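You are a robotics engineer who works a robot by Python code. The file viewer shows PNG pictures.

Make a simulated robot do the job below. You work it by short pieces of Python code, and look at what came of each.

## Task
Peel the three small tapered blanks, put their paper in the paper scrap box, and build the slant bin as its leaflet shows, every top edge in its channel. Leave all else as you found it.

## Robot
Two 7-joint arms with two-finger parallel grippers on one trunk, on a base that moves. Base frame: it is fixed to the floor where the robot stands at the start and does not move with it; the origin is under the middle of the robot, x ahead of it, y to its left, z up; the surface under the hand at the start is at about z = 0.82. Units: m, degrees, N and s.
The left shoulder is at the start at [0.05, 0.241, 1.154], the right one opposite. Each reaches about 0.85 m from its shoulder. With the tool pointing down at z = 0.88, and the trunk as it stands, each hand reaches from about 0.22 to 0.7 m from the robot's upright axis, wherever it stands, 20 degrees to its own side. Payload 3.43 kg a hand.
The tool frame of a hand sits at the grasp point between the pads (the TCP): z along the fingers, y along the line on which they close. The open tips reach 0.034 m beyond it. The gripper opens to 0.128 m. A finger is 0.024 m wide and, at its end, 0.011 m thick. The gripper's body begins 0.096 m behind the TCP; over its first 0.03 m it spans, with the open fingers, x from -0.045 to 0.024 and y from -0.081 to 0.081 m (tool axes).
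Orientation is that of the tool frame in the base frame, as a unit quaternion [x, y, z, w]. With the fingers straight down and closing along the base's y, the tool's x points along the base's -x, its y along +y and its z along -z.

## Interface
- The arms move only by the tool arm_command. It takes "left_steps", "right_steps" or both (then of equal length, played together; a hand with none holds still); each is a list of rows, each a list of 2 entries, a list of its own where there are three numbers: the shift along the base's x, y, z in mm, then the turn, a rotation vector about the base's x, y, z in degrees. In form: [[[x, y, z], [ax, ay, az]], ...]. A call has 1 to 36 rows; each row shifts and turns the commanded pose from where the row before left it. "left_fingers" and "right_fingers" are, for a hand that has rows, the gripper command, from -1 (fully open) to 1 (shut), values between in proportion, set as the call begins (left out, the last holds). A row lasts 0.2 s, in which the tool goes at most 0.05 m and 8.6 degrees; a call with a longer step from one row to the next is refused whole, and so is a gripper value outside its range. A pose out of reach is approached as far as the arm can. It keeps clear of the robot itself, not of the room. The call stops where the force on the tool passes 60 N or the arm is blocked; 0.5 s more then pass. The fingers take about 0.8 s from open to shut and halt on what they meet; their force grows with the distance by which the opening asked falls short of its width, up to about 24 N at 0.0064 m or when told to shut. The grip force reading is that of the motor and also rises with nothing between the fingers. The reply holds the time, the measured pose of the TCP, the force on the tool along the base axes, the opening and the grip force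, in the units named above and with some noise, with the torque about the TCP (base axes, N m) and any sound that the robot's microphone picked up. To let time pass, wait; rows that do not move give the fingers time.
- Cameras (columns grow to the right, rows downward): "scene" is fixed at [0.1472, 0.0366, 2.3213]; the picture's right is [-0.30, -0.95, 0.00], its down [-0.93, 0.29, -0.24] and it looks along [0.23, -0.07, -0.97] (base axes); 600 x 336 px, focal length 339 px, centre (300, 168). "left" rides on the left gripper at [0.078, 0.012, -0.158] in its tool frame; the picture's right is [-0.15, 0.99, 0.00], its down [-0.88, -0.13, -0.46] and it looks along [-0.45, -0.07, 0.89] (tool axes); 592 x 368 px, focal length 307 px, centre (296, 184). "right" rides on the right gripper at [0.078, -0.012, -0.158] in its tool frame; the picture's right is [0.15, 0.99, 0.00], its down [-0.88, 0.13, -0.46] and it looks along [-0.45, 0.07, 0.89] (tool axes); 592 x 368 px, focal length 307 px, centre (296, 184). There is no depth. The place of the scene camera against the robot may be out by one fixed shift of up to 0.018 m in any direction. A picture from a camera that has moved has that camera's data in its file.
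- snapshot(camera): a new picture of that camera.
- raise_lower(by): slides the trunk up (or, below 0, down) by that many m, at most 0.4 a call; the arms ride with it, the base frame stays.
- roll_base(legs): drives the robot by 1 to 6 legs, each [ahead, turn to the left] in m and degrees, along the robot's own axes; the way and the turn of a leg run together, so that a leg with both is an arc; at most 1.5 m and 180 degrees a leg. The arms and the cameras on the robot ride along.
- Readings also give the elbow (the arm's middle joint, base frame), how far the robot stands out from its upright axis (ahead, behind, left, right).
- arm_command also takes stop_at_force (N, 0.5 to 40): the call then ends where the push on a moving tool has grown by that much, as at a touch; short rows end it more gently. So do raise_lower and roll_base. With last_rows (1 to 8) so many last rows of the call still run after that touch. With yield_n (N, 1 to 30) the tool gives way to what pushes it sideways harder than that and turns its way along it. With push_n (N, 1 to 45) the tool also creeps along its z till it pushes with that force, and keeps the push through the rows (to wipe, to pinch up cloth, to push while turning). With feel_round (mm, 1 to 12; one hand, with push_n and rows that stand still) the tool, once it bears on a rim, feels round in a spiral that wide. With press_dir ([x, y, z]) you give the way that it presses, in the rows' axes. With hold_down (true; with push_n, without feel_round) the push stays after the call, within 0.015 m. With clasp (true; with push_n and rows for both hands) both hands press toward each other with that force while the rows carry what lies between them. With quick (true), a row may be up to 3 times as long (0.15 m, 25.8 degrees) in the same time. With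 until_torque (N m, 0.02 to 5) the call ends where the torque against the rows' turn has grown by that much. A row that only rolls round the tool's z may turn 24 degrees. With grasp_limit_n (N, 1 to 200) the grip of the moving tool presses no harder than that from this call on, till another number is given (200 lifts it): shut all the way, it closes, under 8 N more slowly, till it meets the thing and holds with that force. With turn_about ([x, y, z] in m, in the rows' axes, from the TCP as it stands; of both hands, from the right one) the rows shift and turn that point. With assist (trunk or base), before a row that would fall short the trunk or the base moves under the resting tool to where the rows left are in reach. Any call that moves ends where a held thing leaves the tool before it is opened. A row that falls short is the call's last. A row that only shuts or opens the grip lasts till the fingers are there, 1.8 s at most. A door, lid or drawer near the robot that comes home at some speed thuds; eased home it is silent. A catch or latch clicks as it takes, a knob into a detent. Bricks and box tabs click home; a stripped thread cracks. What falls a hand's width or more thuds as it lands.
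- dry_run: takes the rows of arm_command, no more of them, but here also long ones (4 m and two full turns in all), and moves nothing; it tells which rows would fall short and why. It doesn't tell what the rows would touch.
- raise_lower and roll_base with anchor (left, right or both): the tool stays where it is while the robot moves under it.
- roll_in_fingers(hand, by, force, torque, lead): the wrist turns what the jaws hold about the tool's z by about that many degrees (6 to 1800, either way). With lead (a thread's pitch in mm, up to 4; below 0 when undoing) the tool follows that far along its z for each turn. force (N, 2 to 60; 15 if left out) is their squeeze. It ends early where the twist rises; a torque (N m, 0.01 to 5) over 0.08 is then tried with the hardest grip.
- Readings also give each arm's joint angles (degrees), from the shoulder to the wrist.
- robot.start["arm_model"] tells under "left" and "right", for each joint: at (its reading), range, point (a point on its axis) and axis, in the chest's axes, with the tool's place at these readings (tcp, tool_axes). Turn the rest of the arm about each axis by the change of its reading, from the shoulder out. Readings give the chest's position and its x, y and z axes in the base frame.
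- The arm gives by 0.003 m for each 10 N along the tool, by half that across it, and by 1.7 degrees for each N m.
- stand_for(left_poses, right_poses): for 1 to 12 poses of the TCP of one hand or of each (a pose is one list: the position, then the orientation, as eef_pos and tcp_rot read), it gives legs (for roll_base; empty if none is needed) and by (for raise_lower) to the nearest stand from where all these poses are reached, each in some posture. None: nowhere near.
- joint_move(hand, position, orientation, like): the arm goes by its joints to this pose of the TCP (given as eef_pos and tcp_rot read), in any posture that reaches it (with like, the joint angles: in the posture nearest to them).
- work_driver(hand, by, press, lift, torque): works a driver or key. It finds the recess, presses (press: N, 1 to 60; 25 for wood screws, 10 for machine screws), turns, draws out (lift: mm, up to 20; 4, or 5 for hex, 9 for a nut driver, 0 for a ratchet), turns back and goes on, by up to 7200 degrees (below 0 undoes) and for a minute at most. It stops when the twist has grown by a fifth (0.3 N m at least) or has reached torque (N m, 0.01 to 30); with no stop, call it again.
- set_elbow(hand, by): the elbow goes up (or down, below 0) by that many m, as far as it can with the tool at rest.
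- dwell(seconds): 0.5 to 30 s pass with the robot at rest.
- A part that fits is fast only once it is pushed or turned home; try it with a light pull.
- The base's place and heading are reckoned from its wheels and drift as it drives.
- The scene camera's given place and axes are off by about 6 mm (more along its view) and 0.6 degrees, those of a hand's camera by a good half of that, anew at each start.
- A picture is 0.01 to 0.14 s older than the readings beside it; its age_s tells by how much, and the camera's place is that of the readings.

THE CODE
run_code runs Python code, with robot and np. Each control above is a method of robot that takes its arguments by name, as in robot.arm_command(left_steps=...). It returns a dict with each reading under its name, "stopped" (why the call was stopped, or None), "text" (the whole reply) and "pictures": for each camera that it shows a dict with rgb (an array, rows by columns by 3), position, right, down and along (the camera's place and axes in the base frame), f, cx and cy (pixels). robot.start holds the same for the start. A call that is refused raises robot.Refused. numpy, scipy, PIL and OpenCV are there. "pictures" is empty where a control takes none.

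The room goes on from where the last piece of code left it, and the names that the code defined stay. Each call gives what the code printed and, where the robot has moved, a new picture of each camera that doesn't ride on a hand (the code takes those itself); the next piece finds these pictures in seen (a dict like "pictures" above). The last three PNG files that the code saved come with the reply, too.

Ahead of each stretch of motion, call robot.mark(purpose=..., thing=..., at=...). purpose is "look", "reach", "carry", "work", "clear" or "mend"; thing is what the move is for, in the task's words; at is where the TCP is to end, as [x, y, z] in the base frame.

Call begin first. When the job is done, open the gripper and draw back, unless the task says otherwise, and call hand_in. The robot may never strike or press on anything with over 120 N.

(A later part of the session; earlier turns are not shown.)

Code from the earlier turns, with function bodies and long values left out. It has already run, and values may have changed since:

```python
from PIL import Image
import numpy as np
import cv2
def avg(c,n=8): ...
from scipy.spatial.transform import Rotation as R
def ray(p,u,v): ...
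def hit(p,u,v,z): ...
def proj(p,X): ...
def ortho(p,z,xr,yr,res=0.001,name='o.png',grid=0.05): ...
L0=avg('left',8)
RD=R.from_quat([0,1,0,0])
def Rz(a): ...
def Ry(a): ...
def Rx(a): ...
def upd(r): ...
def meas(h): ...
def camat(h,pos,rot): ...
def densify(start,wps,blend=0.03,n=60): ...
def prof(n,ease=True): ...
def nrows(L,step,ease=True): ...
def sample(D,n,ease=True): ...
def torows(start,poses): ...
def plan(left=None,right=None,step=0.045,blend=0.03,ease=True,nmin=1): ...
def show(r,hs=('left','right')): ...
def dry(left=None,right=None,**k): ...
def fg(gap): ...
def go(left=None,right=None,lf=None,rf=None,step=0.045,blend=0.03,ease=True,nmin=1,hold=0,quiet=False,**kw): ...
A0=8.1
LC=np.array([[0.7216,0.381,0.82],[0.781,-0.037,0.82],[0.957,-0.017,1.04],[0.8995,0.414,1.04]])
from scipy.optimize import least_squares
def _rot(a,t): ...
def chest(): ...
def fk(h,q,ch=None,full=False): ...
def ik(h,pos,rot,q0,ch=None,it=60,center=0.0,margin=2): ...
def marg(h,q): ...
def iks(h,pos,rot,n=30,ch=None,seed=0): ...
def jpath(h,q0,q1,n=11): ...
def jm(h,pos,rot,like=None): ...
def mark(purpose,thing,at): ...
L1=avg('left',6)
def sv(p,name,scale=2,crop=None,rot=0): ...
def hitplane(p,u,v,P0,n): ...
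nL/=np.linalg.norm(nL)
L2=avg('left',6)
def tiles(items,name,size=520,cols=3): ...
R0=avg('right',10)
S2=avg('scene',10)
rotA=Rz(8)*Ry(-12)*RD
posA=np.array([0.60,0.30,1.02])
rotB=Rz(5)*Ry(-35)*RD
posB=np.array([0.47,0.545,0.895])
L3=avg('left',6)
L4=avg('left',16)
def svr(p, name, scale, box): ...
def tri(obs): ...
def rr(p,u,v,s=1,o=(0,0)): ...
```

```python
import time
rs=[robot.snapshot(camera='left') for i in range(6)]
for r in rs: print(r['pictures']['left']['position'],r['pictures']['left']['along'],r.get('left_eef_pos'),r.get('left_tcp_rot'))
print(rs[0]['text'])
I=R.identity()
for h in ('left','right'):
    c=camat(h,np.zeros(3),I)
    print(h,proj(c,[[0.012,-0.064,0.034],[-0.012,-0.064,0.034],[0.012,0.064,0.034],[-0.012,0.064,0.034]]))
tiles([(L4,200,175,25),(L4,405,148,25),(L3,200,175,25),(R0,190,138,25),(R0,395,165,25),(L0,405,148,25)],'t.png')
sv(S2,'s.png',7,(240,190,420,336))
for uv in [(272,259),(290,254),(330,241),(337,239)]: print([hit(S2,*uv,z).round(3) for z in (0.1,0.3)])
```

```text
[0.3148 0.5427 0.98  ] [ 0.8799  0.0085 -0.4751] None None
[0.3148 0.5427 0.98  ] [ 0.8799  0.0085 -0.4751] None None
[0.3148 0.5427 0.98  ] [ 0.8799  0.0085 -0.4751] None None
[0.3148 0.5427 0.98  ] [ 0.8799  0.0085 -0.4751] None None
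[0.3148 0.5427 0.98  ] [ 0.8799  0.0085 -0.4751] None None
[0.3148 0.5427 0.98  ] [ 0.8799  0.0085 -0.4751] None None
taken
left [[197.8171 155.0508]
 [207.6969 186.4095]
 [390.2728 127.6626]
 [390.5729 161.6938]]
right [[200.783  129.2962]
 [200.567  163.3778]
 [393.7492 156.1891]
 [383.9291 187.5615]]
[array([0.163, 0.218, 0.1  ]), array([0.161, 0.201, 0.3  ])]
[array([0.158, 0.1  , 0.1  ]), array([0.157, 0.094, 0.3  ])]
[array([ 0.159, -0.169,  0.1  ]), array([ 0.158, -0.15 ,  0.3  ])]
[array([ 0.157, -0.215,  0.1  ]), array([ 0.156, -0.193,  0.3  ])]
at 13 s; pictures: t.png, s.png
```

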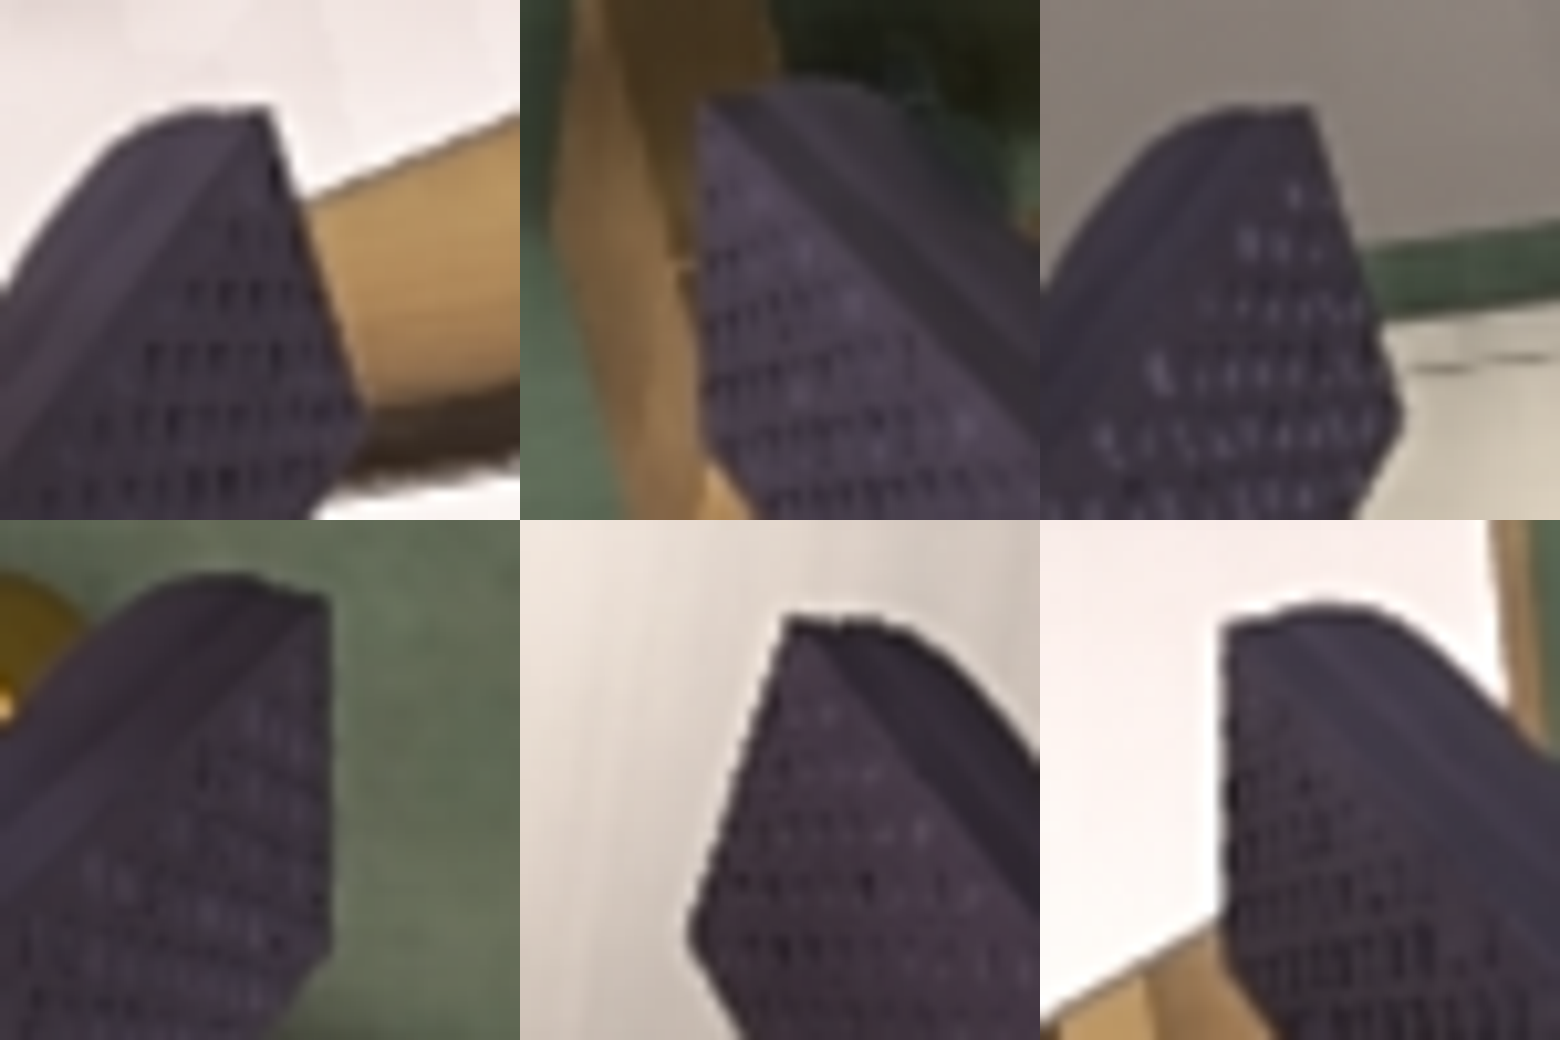

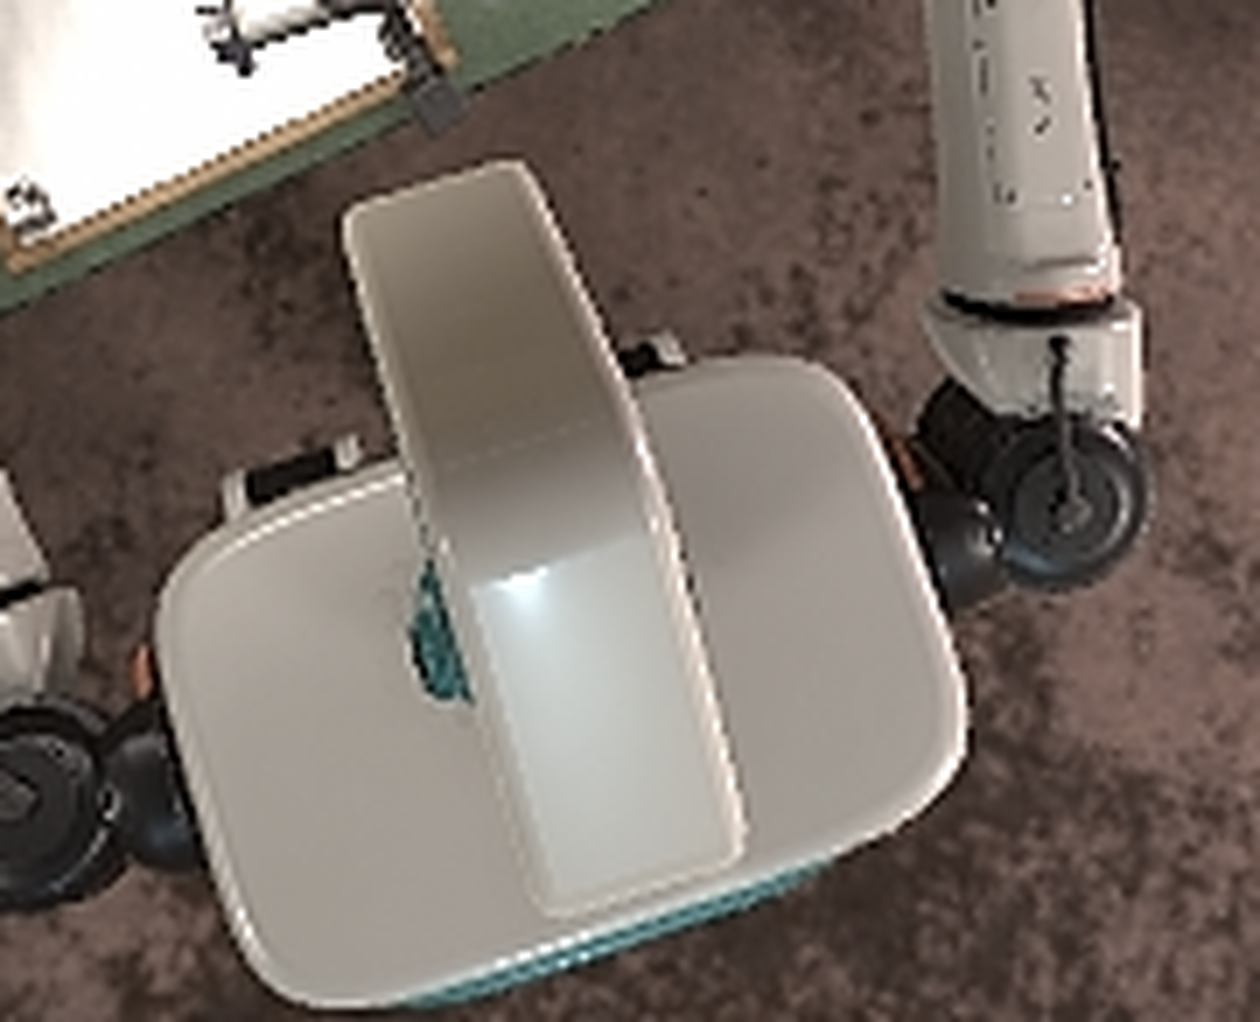

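```python
r=robot.dry_run(left_steps=[[[0,0,0],[0,0,0]]]); print(r.keys())
print(robot.snapshot(camera='left')['pictures']['left']['position'])
# masks of the gripper in each hand camera (fingers open)
def mkmask(polys):
    m=np.full((368,592),255,np.uint8)
    for p in polys: cv2.fillPoly(m,[np.array(p,np.int32)],0)
    return m
MASK={'left':mkmask([[(0,345),(25,305),(60,285),(148,188),(185,153),(207,153),(217,192),(160,290),(455,255),(390,166),(390,126),(415,124),(440,148),(462,150),(560,238),(592,245),(592,368),(0,368)]]),
      'right':mkmask([[(0,220),(28,214),(135,135),(185,112),(203,113),(203,158),(150,230),(445,270),(379,182),(392,143),(412,145),(455,180),(550,280),(592,320),(592,368),(0,368)]]),
      'scene':np.full((336,600),255,np.uint8)}
def Kmat(p): return np.array([[p['f'],0,p['cx']-0.5],[0,p['f'],p['cy']-0.5],[0,0,1.]])
def Rcw(p): return np.array([p['right'],p['down'],p['along']])
def homog(a,b,P0,n):
    Ra,Rb=Rcw(a),Rcw(b); d=(P0-a['position'])@n
    return Kmat(b)@Rb@(np.eye(3)+np.outer(a['position']-b['position'],n)/d)@Ra.T@np.linalg.inv(Kmat(a))
def gray(p): return cv2.cvtColor(p['rgb'],cv2.COLOR_RGB2GRAY).astype(np.float32)
def match(a,b,ma,mb,planes,w=7,s=12,thr=0.9,nmax=500):
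    ga,gb=gray(a),gray(b); out={}
    cs=cv2.goodFeaturesToTrack(cv2.GaussianBlur(ga,(0,0),0.8),nmax,0.002,6,mask=cv2.erode(ma,np.ones((2*w+1,2*w+1),np.uint8)),blockSize=5)
    if cs is None: return []
    for P0,n in planes:
        H=homog(a,b,np.array(P0,float),np.array(n,float)); sz=(ga.shape[1],ga.shape[0])
        wb=cv2.warpPerspective(gb,H,sz,flags=cv2.INTER_CUBIC|cv2.WARP_INVERSE_MAP); wm=cv2.warpPerspective(mb,H,sz,flags=cv2.INTER_NEAREST|cv2.WARP_INVERSE_MAP)
        wm=cv2.erode(wm,np.ones((2*w+1,2*w+1),np.uint8))
        for x,y in cs[:,0].astype(int):
            if x<w+s or y<w+s or x>=sz[0]-w-s or y>=sz[1]-w-s: continue
            if (hitplane(a,x+.5,y+.5,np.array(P0,float),np.array(n,float))-b['position'])@b['along']<0.03: continue
            T=ga[y-w:y+w+1,x-w:x+w+1]
            if T.std()<2: continue
            C=cv2.matchTemplate(wb[y-w-s:y+w+s+1,x-w-s:x+w+s+1],T,cv2.TM_CCOEFF_NORMED)
            j,i=np.unravel_index(C.argmax(),C.shape)
            if C[j,i]<thr or i in(0,2*s) or j in(0,2*s) or not wm[y+j-s,x+i-s]: continue
            C2=C.copy(); C2[max(0,j-2):j+3,max(0,i-2):i+3]=-1
            if C2.max()>C[j,i]-0.04: continue
            g=np.array([C[j,i+1]-C[j,i-1],C[j+1,i]-C[j-1,i]])/2
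            xy=(C[j+1,i+1]-C[j+1,i-1]-C[j-1,i+1]+C[j-1,i-1])/4
            Hs=np.array([[C[j,i+1]+C[j,i-1]-2*C[j,i],xy],[xy,C[j+1,i]+C[j-1,i]-2*C[j,i]]])
            if np.linalg.eigvalsh(Hs).max()>-0.01: continue
            d=-np.linalg.solve(Hs,g)
            if np.abs(d).max()>1: continue
            q=H@np.array([x+i-s+d[0],y+j-s+d[1],1]); q=q[:2]/q[2]
            if (x,y) not in out or out[(x,y)][0]<C[j,i]: out[(x,y)]=(C[j,i],x+.5,y+.5,q[0]+.5,q[1]+.5)
    return [v[1:] for v in out.values()]
VW={'L0':('left',L0),'L1':('left',L1),'L2':('left',L2),'L3':('left',L3),'L4':('left',L4),'R0':('right',R0),'S2':('scene',S2)}
PL=[([0,0,0.821],[0,0,1]),([0,0,0.836],[0,0,1]),(LC[0],nL)]
MT={}
import itertools
for a,b in itertools.combinations(VW,2):
    if b=='S2': continue
    m=match(VW[a][1],VW[b][1],MASK[VW[a][0]],MASK[VW[b][0]],PL)
    if len(m)>3: MT[(a,b)]=np.array(m); print(a,b,len(m))
```

```text
dict_keys(['stopped', 'text', 'every row is in reach', 'pictures'])
[0.3148 0.5427 0.98  ]
L0 L3 7
L0 L4 9
L0 R0 6
L1 L2 43
L1 L3 67
L3 L4 6
at 13 s; pictures: scene
```

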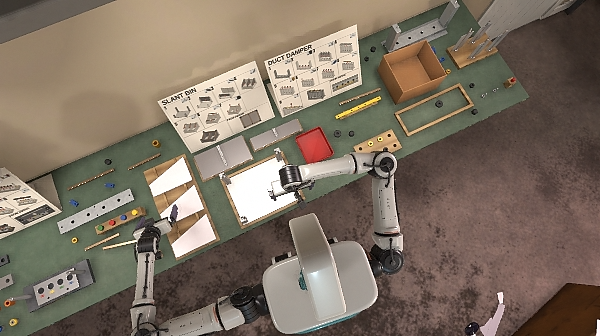

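```python
def adj(p,d):
    M=Rcw(p).T; U,_,Vt=np.linalg.svd(M); M=U@Vt
    q=dict(p); q['position']=p['position']+M@d[:3]; M2=M@R.from_rotvec(d[3:]).as_matrix()
    q['right'],q['down'],q['along']=M2.T; return q
def rays(p,uv):
    d=p['along']+np.outer((uv[:,0]-p['cx'])/p['f'],p['right'])+np.outer((uv[:,1]-p['cy'])/p['f'],p['down'])
    return d/np.linalg.norm(d,axis=1)[:,None]
def tri2(cams,uvs):
    n=len(uvs[0]);A=np.zeros((n,3,3));b=np.zeros((n,3))
    for p,uv in zip(cams,uvs):
        d=rays(p,uv);M=np.eye(3)-d[:,:,None]*d[:,None,:];A+=M;b+=M@p['position']
    return np.linalg.solve(A,b[...,None])[...,0]
def ro(u,v,s=1,o=(0,0)): return (592-(o[0]+u/s),368-(o[1]+v/s))
MAN=[{'L4':ro(332,1008,12,(265,220)),'L0':(420.2,89.2)},
 {'L4':ro(1370,355,12,(462,220)),'L0':(239.7,138.8),'R0':(240+1373/4.5,60+577/4.5)},
 {'L4':ro(1237,461,2.7),'L0':(275.3,230.9),'L3':ro(571,867,2.7),'R0':(506+140/11.82,223+345/11.82)},
 {'L4':ro(230,752,10,(245,110)),'L0':(406+325/11.82,196+212/11.82),'L3':ro(79,867,2.7)},
 {'L4':ro(180,535,10,(245,110)),'L0':(170+1333/5,1255/5),'L3':ro(138,723,2.7)},
 {'L4':ro(1467,163,10,(245,110)),'L3':ro(581,552,2.7),'L1':(433+197/11.82,13+365/11.82)},
 {'L3':ro(574,800,2.7),'L0':(266+185/11.82,218+345/11.82),'R0':(240+1292/4.5,60+915/4.5)},
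 {'L4':ro(97,398,10,(245,110)),'L3':ro(192,591,2.7)},
 {'L0':(218+147/11.82,90+322/11.82),'R0':(538+162/11.82,148+310/11.82)},
 {'L0':(170+388/5,1146/5),'R0':None,'L3':ro(676,867,2.7),'L4':ro(1327,479,2.7)},
 {'L0':(117/2,23/2),'R0':(240+1160/4.5,60+86/4.5)}]
MAN=[{k:v for k,v in m.items() if v} for m in MAN]
TIPS={'left':np.array([(201.0,160.2),(210.1,189.9),(397.6,132.8),(397.6,163.4)]),'right':np.array([(196.8,120.2),(196.8,154.3),(395.6,149.3),(386.2,179.9)])}
CAMN={}
for h in ('left','right'):
    sg=1 if h=='left' else -1
    M=(R.from_euler('z',sg*8.45,degrees=True)).apply(np.array([[0,1,0],[-np.cos(np.radians(27.07)),0,-np.sin(np.radians(27.07))],[-np.sin(np.radians(27.07)),0,np.cos(np.radians(27.07))]]))
    CAMN[h]=dict(position=np.array([0.0782,sg*0.0119,-0.158]),right=M[0],down=M[1],along=M[2],f=307.1,cx=296,cy=184)
print(CAMN)
CAL={'left':np.zeros(6),'right':np.zeros(6),'scene':np.zeros(6)}
def ba(extra=None,verbose=True):
    vs=[v for v in VW if VW[v][0]!='scene']
    def unpack(x):
        cal={'left':x[:6],'right':x[6:12],'scene':x[12:18]}; tp=x[18:21]
        cams={v:adj(adj(VW[v][1],x[21+6*i:27+6*i]),cal[VW[v][0]]) for i,v in enumerate(vs)}
        for v in VW:
            if VW[v][0]=='scene': cams[v]=adj(VW[v][1],cal['scene'])
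        return cal,tp,cams
    def res(x,split=False):
        cal,tp,cams=unpack(x); o=[]
        for (a,b),m in MT.items():
            X=tri2([cams[a],cams[b]],[m[:,:2],m[:,2:]])
            e=np.concatenate([(proj(cams[a],X)-m[:,:2]).ravel(),(proj(cams[b],X)-m[:,2:]).ravel()])/0.3
            o.append(e/np.sqrt(1+(e/2)**2))
        for m in MAN:
            X=tri2([cams[k] for k in m],[np.array([m[k]]) for k in m])
            e=np.concatenate([(proj(cams[k],X)[0]-m[k]) for k in m])/0.5
            o.append(e/(1+(e/2)**2)**0.25)
        for h in TIPS:
            w,g,z=0.012+tp[0],0.064+tp[1],0.034+tp[2]
            o.append((proj(adj(CAMN[h],cal[h]),[[w,-g,z],[-w,-g,z],[w,g,z],[-w,g,z]])-TIPS[h]).ravel()/0.6)
        if extra: o.append(extra(cal,cams))
        sc=np.concatenate([[.003]*3,[.006]*3]*2+[[.01]*3,[.01]*3,[.002,.001,.0007]]+[[.0005]*3,[.0018]*3]*len(vs))
        o.append(x/sc)
        return o if split else np.concatenate(o)
    s=least_squares(res,np.zeros(21+6*len(vs)),x_scale=0.001)
    cal,tp,cams=unpack(s.x); sd=np.sqrt(np.diag(np.linalg.inv(s.jac.T@s.jac)))
    if verbose:
        for i,h in enumerate(cal): print(h,(cal[h][:3]*1000).round(1),np.degrees(cal[h][3:]).round(2),'sd',(sd[6*i:6*i+3]*1000).round(1),np.degrees(sd[6*i+3:6*i+6]).round(2))
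        print('tips',tp*1000,'cost',s.cost); print([round(float(np.sqrt(np.mean(e**2))),1) for e in res(s.x,True)])
    CAL.update(cal); return cams
CV=ba()
for m in MAN: print(tri2([CV[k] for k in m],[np.array([m[k]]) for k in m])[0])
```

```text
{'left': {'position': array([ 0.0782,  0.0119, -0.158 ]), 'right': array([-0.1469,  0.9891,  0.    ]), 'down': array([-0.8808, -0.1308, -0.4551]), 'along': array([-0.4501, -0.0669,  0.8905]), 'f': 307.1, 'cx': 296, 'cy': 184}, 'right': {'position': array([ 0.0782, -0.0119, -0.158 ]), 'right': array([0.1469, 0.9891, 0.    ]), 'down': array([-0.8808,  0.1308, -0.4551]), 'along': array([-0.4501,  0.0669,  0.8905]), 'f': 307.1, 'cx': 296, 'cy': 184}}
left [-1.5 -2.2  0.2] [-0.04 -0.31  0.02] sd [0.5 0.7 1. ] [0.18 0.12 0.09]
right [0.7 4.1 2.4] [-0.21 -0.11  0.06] sd [0.7 0.9 1.2] [0.22 0.18 0.12]
scene [-0. -0. -0.] [-0.  0.  0.] sd [10. 10. 10.] [0.57 0.57 0.57]
tips [-0.6848  1.0947 -0.5328] cost 166.90196597439459
[0.8, 1.0, 0.6, 0.4, 0.6, 0.5, 0.3, 0.5, 0.7, 0.5, 0.7, 0.3, 3.6, 0.5, 0.2, 0.7, 0.2, 0.7, 0.6, 0.6]
[0.4341 0.5506 0.8371]
[0.4573 0.3706 0.8354]
[0.5745 0.3864 0.8363]
[0.5757 0.57   0.839 ]
[0.633  0.578  0.8368]
[0.7155 0.406  0.8377]
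[0.5879 0.3909 0.8525]
[0.7051 0.5953 0.8263]
[0.4341 0.3671 0.8363]
[0.577  0.3501 0.8236]
[0.3223 0.2385 0.8282]
at 13 s; pictures: none, as the robot has not moved
```

```python
del MAN[6]['R0']; CV=ba(verbose=False); print(CAL)
def snap(h,n=6,name=None):
    p=avg(h,n)
    if name: VW[name]=(h,p)
    return adj(p,CAL[h])
EX=Rz(A0).apply([1,0,0]); EY=Rz(A0).apply([0,1,0]); EZ=np.array([0,0,1.])
Bsn=np.array([0.4341,0.5506,0.8375])
Amid=Bsn-EX*0.143+EX*0.028; print(Amid)
rotP=Rz(A0)*Rx(-30)*RD
def tcp_for(pt,rot,off): return np.array(pt)-rot.apply(off)
gap=0.03
pp=tcp_for(Amid+EY*0.010+EZ*0.015,rotP,[0,gap/2,0.034]); print(pp)
w=[(np.array([0.40,0.55,0.925]),Rz(7)*Rx(-12)*Ry(-18)*RD),(pp+[0,0.005,0.02],rotP),(pp,rotP)]
dry(left=w)
mark('reach','paper of the nearest tapered blank',pp)
go(left=w,lf=fg(gap),step=0.035)
P5=snap('left',8,'L5'); sv(P5,'l.png',2.7,None,180)
```

```text
{'left': array([-0.0014, -0.0021,  0.0003, -0.0005, -0.0055,  0.0003]), 'right': array([ 0.0005,  0.0039,  0.0026, -0.0043, -0.0009,  0.0005]), 'scene': array([-0., -0., -0., -0., -0., -0.])}
[0.3202 0.5344 0.8375]
[0.3183 0.5483 0.8894]
8 every row is in reach
t 15.4 stopped: None
left [0.3182, 0.5482, 0.8904] [-0.071, 0.963, -0.258, 0.019] F [-0.2, 0.9, 0.5] T [0.0, 0.01, 0.01] gap 0.0298 gf 0.0 q [37.8, 99.2, -58.4, 79.1, 131.3, -79.8, -18.9]
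left joints allow a turn about the tool's z of: [150.0, -190.0]
at 15 s; pictures: scene, l.png
```

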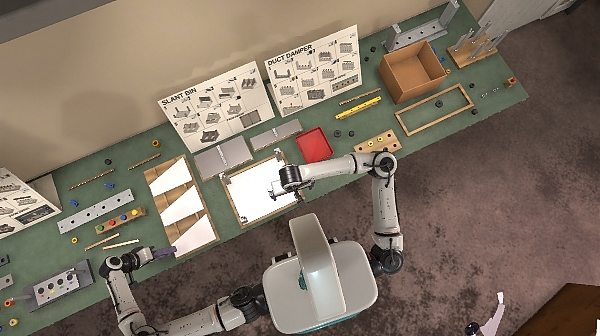

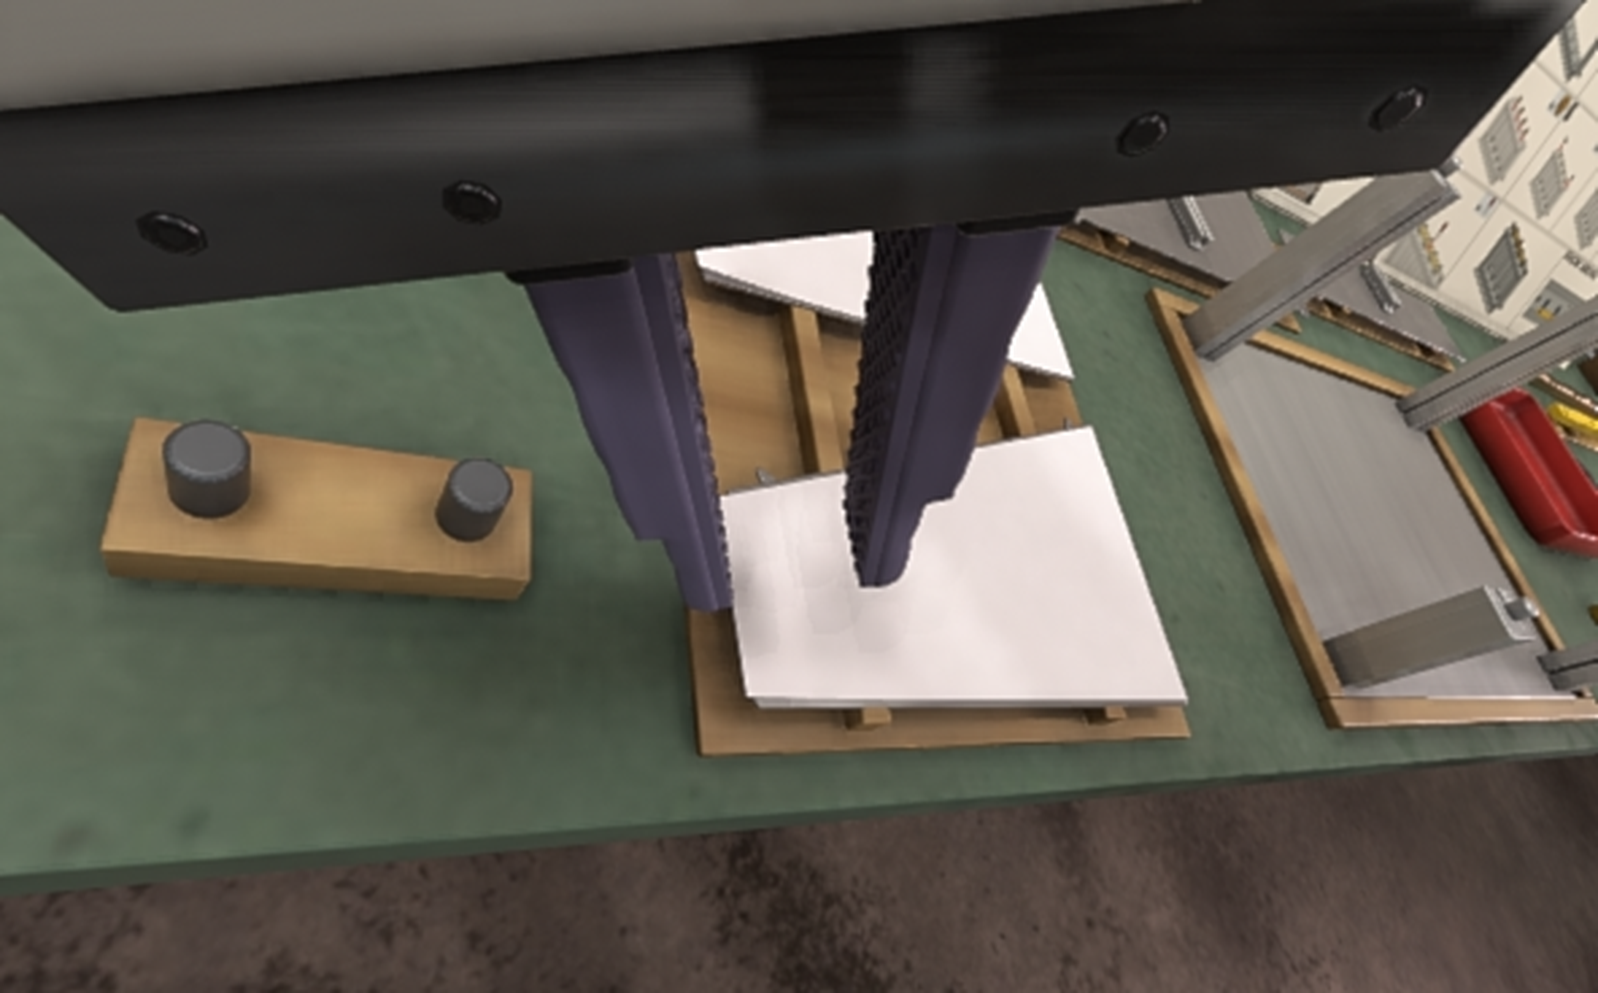

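```python
svr(P5,'a.png',11,(240,160,350,285))
def B(p): return np.array([p@EX,p@EY,p[2]])   # bench axes
def W(b): return b[0]*EX+b[1]*EY+b[2]*EZ
def hr(p,u,v,z,s=2.7,o=(0,0)): return B(hit(p,*ro(u,v,s,o),z))
print('A bn',hr(P5,1187,702,0.8362),'A bf',hr(P5,1091,427,0.8362), B(tri([(P5,*ro(1091,427,2.7)),(CV['L0'],218+147/11.82,90+322/11.82)])[0]))
for z in (0.837,0.839,0.841): print('A sn',hr(P5,747,696,z))
print('B sn',B(tri([(P5,*ro(697,265,2.7)),(CV['L0'],420.2,89.2),(CV['L4'],*ro(332,1008,12,(265,220)))])[0]))
for m in MAN: print(B(tri2([CV[k] for k in m],[np.array([m[k]]) for k in m])[0]))
p,r=meas('left'); print('tip',B(p+r.apply([0,0.015,0.034])), 592-proj(P5,p+r.apply([[0.011,0.016,0.034],[0.011,-0.016,0.034]]))[:,0],368-proj(P5,p+r.apply([[0.011,0.016,0.034],[0.011,-0.016,0.034]]))[:,1])
```

```text
A bn [0.3631 0.3037 0.8362] A bf [0.4819 0.3016 0.8362] [0.4814 0.3025 0.8368]
A sn [0.3654 0.4837 0.837 ]
A sn [0.3648 0.4848 0.839 ]
A sn [0.3642 0.4859 0.841 ]
B sn [0.5073 0.484  0.8383]
[0.5073 0.484  0.8372]
[0.5047 0.3028 0.8357]
[0.623  0.3017 0.8366]
[0.6505 0.4831 0.8387]
[0.7084 0.4831 0.8365]
[0.7657 0.301  0.8375]
[0.6482 0.3015 0.8368]
[0.7822 0.49   0.826 ]
[0.4812 0.3026 0.8367]
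[0.6206 0.2651 0.8234]
[0.3527 0.191  0.8283]
tip [0.3923 0.4939 0.8535] [270.0078 318.411 ] [226.617  219.7465]
at 15 s; pictures: a.png
```

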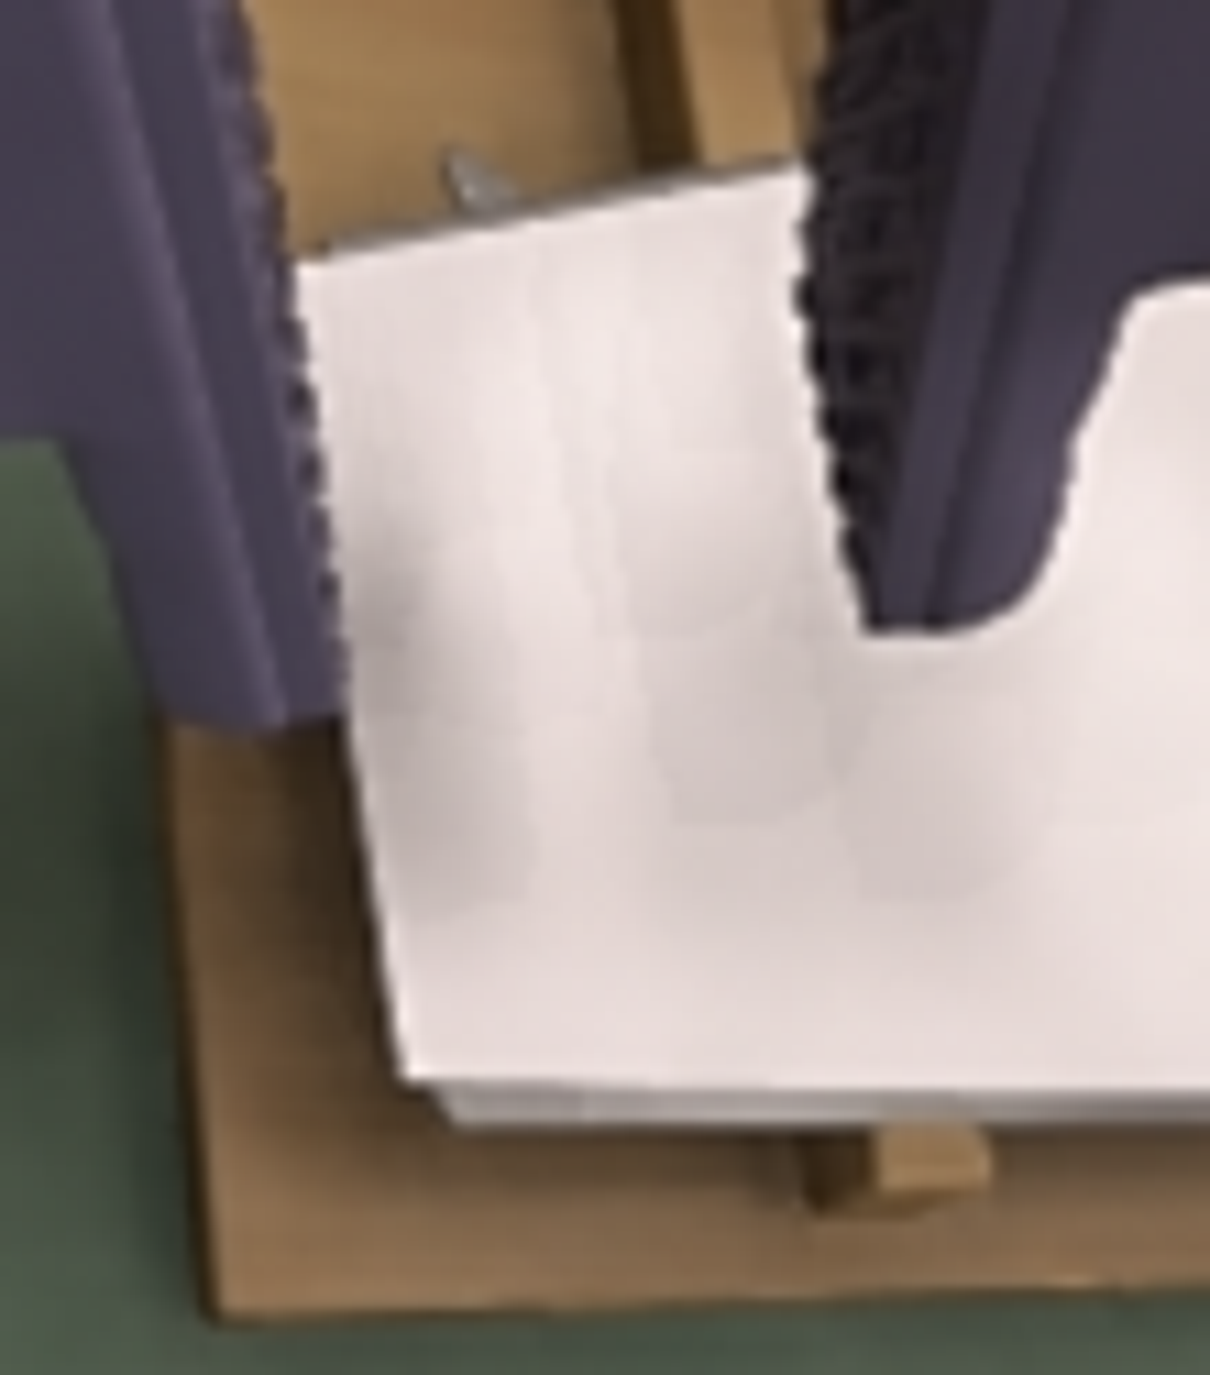

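```python
def tipP(bx,by,z,g=0.03,rot=None):
    rot=rot or rotP
    return (tcp_for(W([bx,by,z]),rot,[0,g/2,0.034]),rot)
mark('work','paper of the nearest tapered blank',tipP(0.393,0.478,0.842)[0])
go(left=[tipP(0.393,0.489,0.838),tipP(0.393,0.486,0.8335),tipP(0.393,0.4825,0.8335)],step=0.008,blend=0.002)
Pa=snap('left',4)
go(left=[tipP(0.393,0.482,0.837),tipP(0.393,0.478,0.842)],step=0.003,blend=0.002)
Pb=snap('left',4)
def duo(ps,box,scale,name):
    ims=[Image.fromarray(p['rgb'][::-1,::-1].copy()).crop(box) for p in ps]
    w,h=int(ims[0].width*scale),int(ims[0].height*scale); Wd=Image.new('RGB',(w*len(ims),h))
    for i,im in enumerate(ims): Wd.paste(im.resize((w,h),Image.BICUBIC),(i*w,0))
    Wd.save(name)
duo([Pa,Pb],(240,160,350,275),7,'a.png')
```

```text
t 16.7 stopped: None
left [0.3206, 0.5366, 0.8691] [-0.069, 0.964, -0.257, 0.019] F [-1.1, 1.1, 0.5] T [0.02, 0.02, -0.04] gap 0.0298 gf 0.1 q [36.8, 98.3, -60.1, 81.0, 131.3, -76.0, -18.6]
left joints allow a turn about the tool's z of: [150.0, -190.0]
t 18.0 stopped: None
left [0.3217, 0.5333, 0.8785] [-0.07, 0.964, -0.257, 0.019] F [0.7, 0.2, 0.1] T [0.01, 0.01, 0.01] gap 0.0298 gf 0.1 q [37.2, 99.2, -59.3, 82.5, 131.3, -76.3, -17.2]
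left joints allow a turn about the tool's z of: [150.0, -190.0]
at 18 s; pictures: scene, a.png
```

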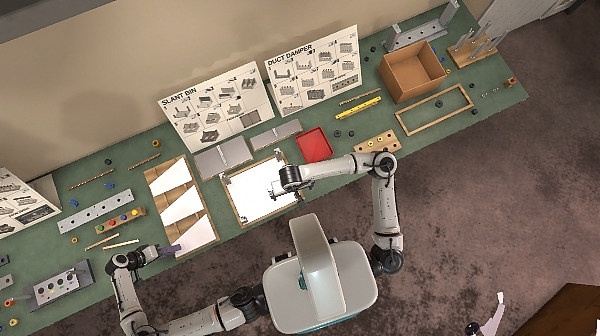

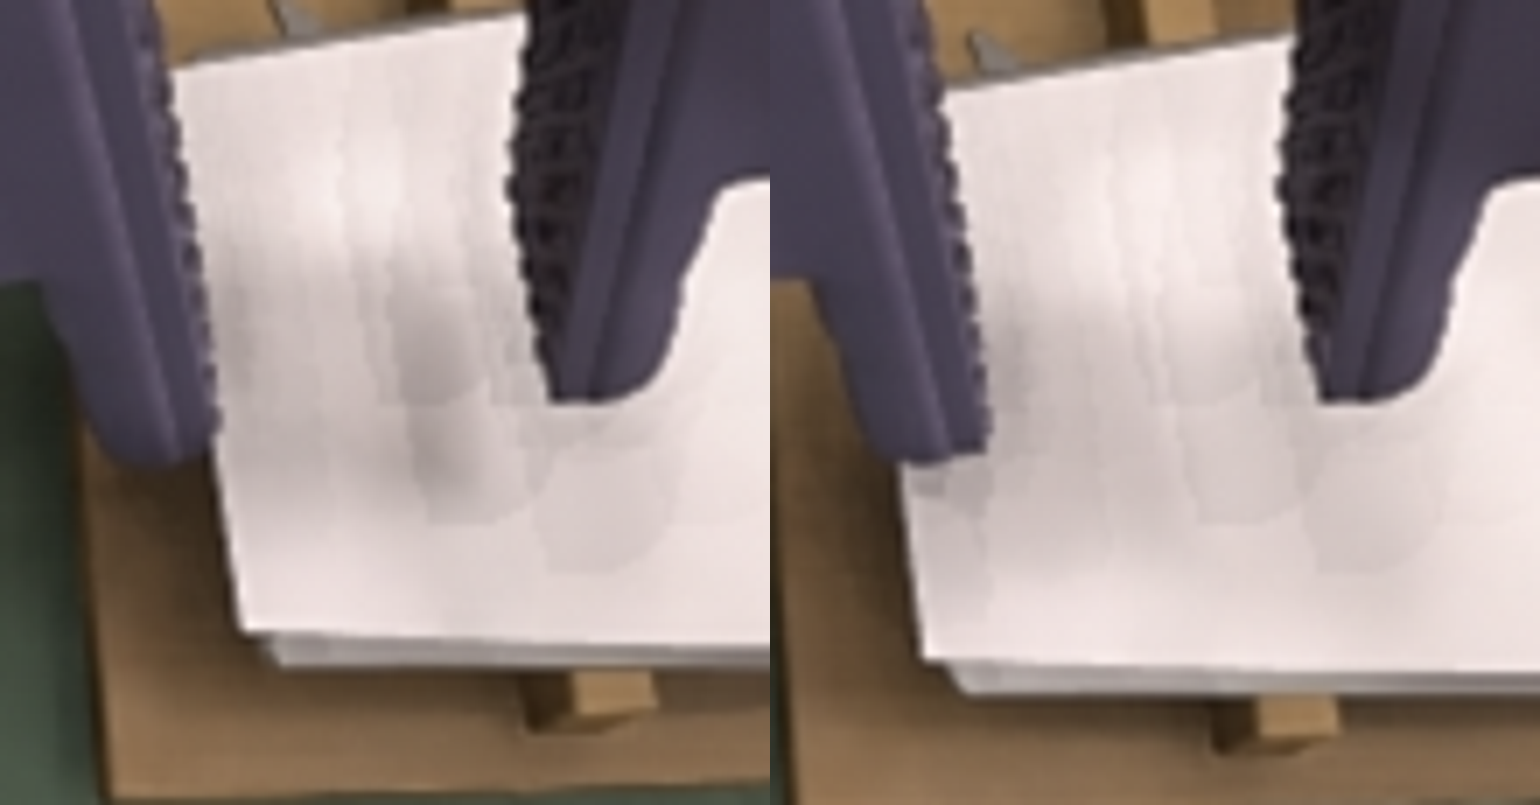

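```python
mark('mend','paper of the nearest tapered blank',tipP(0.393,0.4795,0.8345)[0])
go(left=[tipP(0.393,0.487,0.841),tipP(0.393,0.486,0.8345),tipP(0.393,0.4795,0.8345)],step=0.005,blend=0.002)
Pc=snap('left',6)
duo([Pa,Pc],(240,160,350,275),7,'a.png')
p,r=meas('left'); print('tip',B(p+r.apply([0,0.015,0.034])))
```

```text
t 19.5 stopped: None
left [0.3208, 0.5347, 0.8709] [-0.07, 0.964, -0.257, 0.019] F [-0.3, 0.9, -0.3] T [0.02, 0.04, 0.01] gap 0.0298 gf 0.0 q [36.8, 98.5, -59.9, 81.6, 131.3, -75.8, -18.0]
left joints allow a turn about the tool's z of: [150.0, -190.0]
tip [0.393  0.4802 0.8339]
at 20 s; pictures: scene, a.png
```

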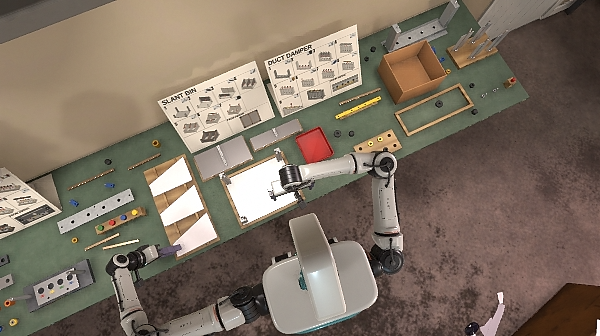

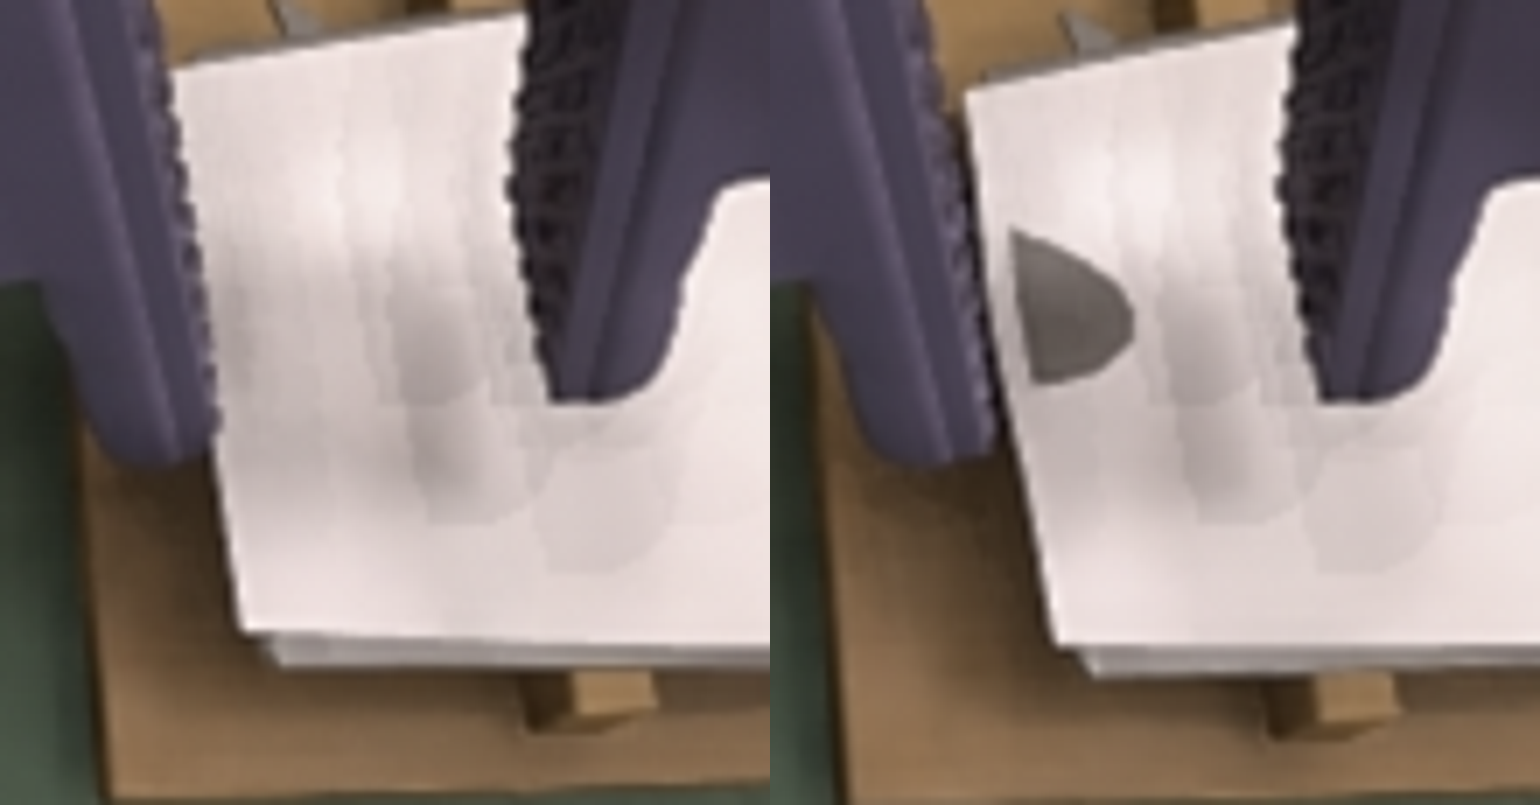

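```python
print('corner',hr(Pc,1058-770,645,0.838,7,(240,160)),'far',hr(Pc,965-770,92,0.838,7,(240,160)),'blank end',hr(Pc,1033-770,383,0.8355,7,(240,160)),hr(Pc,1012-770,230,0.8355,7,(240,160)))
print('before: corner',hr(Pa,243,630,0.838,7,(240,160)), 'strip',hr(Pa,575,710,0.8335,7,(240,160)),hr(Pc,1318-770,720,0.8335,7,(240,160)))
mark('work','paper of the nearest tapered blank',tipP(0.393,0.474,0.837)[0])
go(left=[tipP(0.393,0.4795,0.831),tipP(0.393,0.4745,0.831)],step=0.003,blend=0.001,quiet=True)
Pd=snap('left',4)
go(left=[tipP(0.393,0.474,0.835)],step=0.002,quiet=True)
Pe=snap('left',4)
duo([Pd,Pe],(240,160,350,275),7,'a.png')
p,r=meas('left'); print('tip',B(p+r.apply([0,0.015,0.034])))
```

```text
corner [0.364  0.4773 0.838 ] far [0.4205 0.4799 0.838 ] blank end [0.3904 0.475  0.8355] [0.4068 0.4752 0.8355]
before: corner [0.3643 0.4838 0.838 ] strip [0.3582 0.4462 0.8335] [0.3582 0.4473 0.8335]
tip [0.3946 0.4742 0.8348]
at 21 s; pictures: scene, a.png
```

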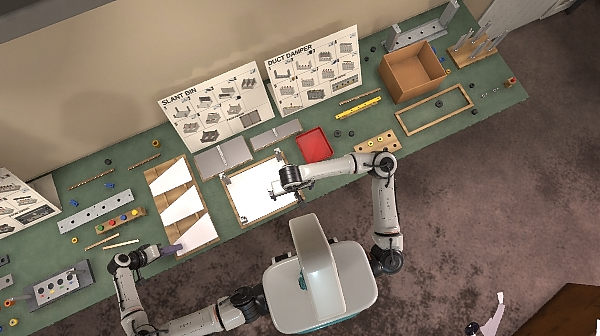

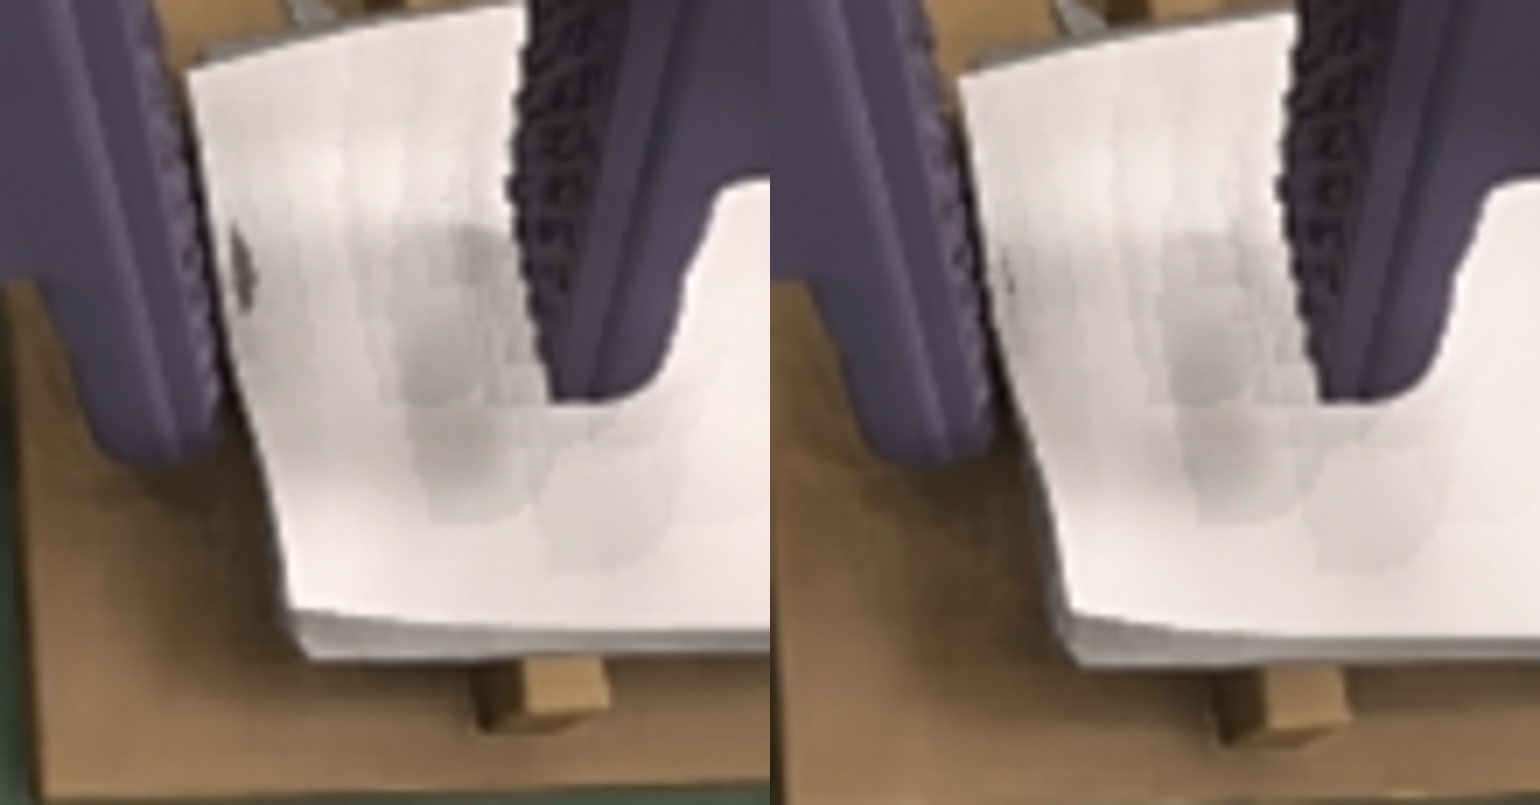

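```python
mark('work','paper of the nearest tapered blank',tipP(0.394,0.466,0.844)[0])
go(left=[tipP(0.393,0.4725,0.839)],step=0.002,quiet=True)
Pf=snap('left',4)
go(left=[tipP(0.393,0.467,0.8435)],step=0.003,quiet=True)
Pg=snap('left',4)
duo([Pf,Pg],(240,160,350,275),7,'a.png')
p,r=meas('left'); print('tip',B(p+r.apply([0,0.015,0.034])))
```

```text
tip [0.3931 0.4665 0.8433]
at 24 s; pictures: scene, a.png
```

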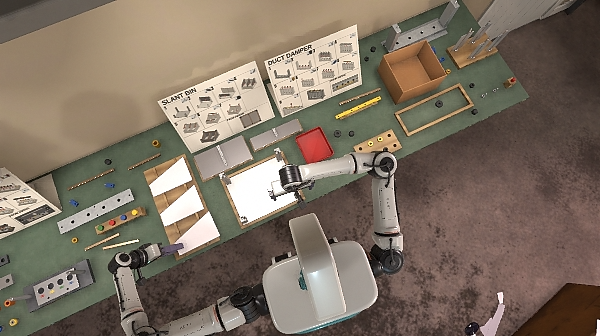

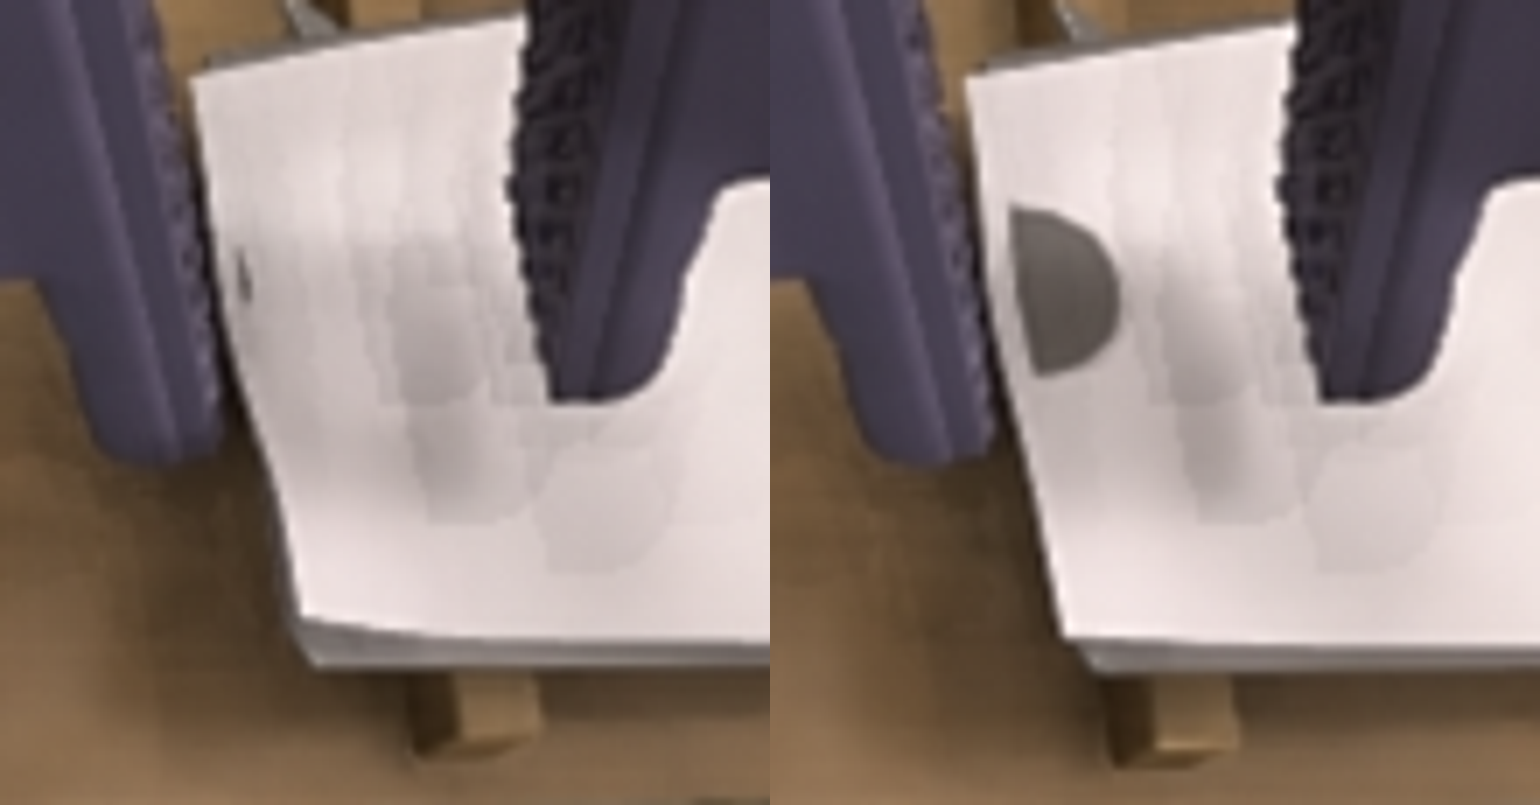

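```python
rotV=Rz(A0)*RD
pv=W([0.394,0.460,0.8355+0.034+0.022])
mark('mend','nearest tapered blank',pv)
go(left=[tipP(0.393,0.4675,0.8335),tipP(0.393,0.476,0.833)],step=0.004,blend=0.001,quiet=True)
go(left=[tipP(0.393,0.480,0.852),(pv,rotV)],step=0.03,blend=0.008)
Ph=snap('left',8); svr(Ph,'a.png',5,(200,120,520,330))
```

```text
t 27.2 stopped: None
left [0.3259, 0.5109, 0.8927] [-0.07, 0.998, 0.0, 0.0] F [0.3, 1.4, -0.1] T [-0.01, 0.02, 0.0] gap 0.0297 gf 0.1 q [33.1, 101.5, -45.3, 109.2, 95.4, -75.9, 19.3]
left joints allow a turn about the tool's z of: [190.0, -150.0]
at 27 s; pictures: scene, a.png
```

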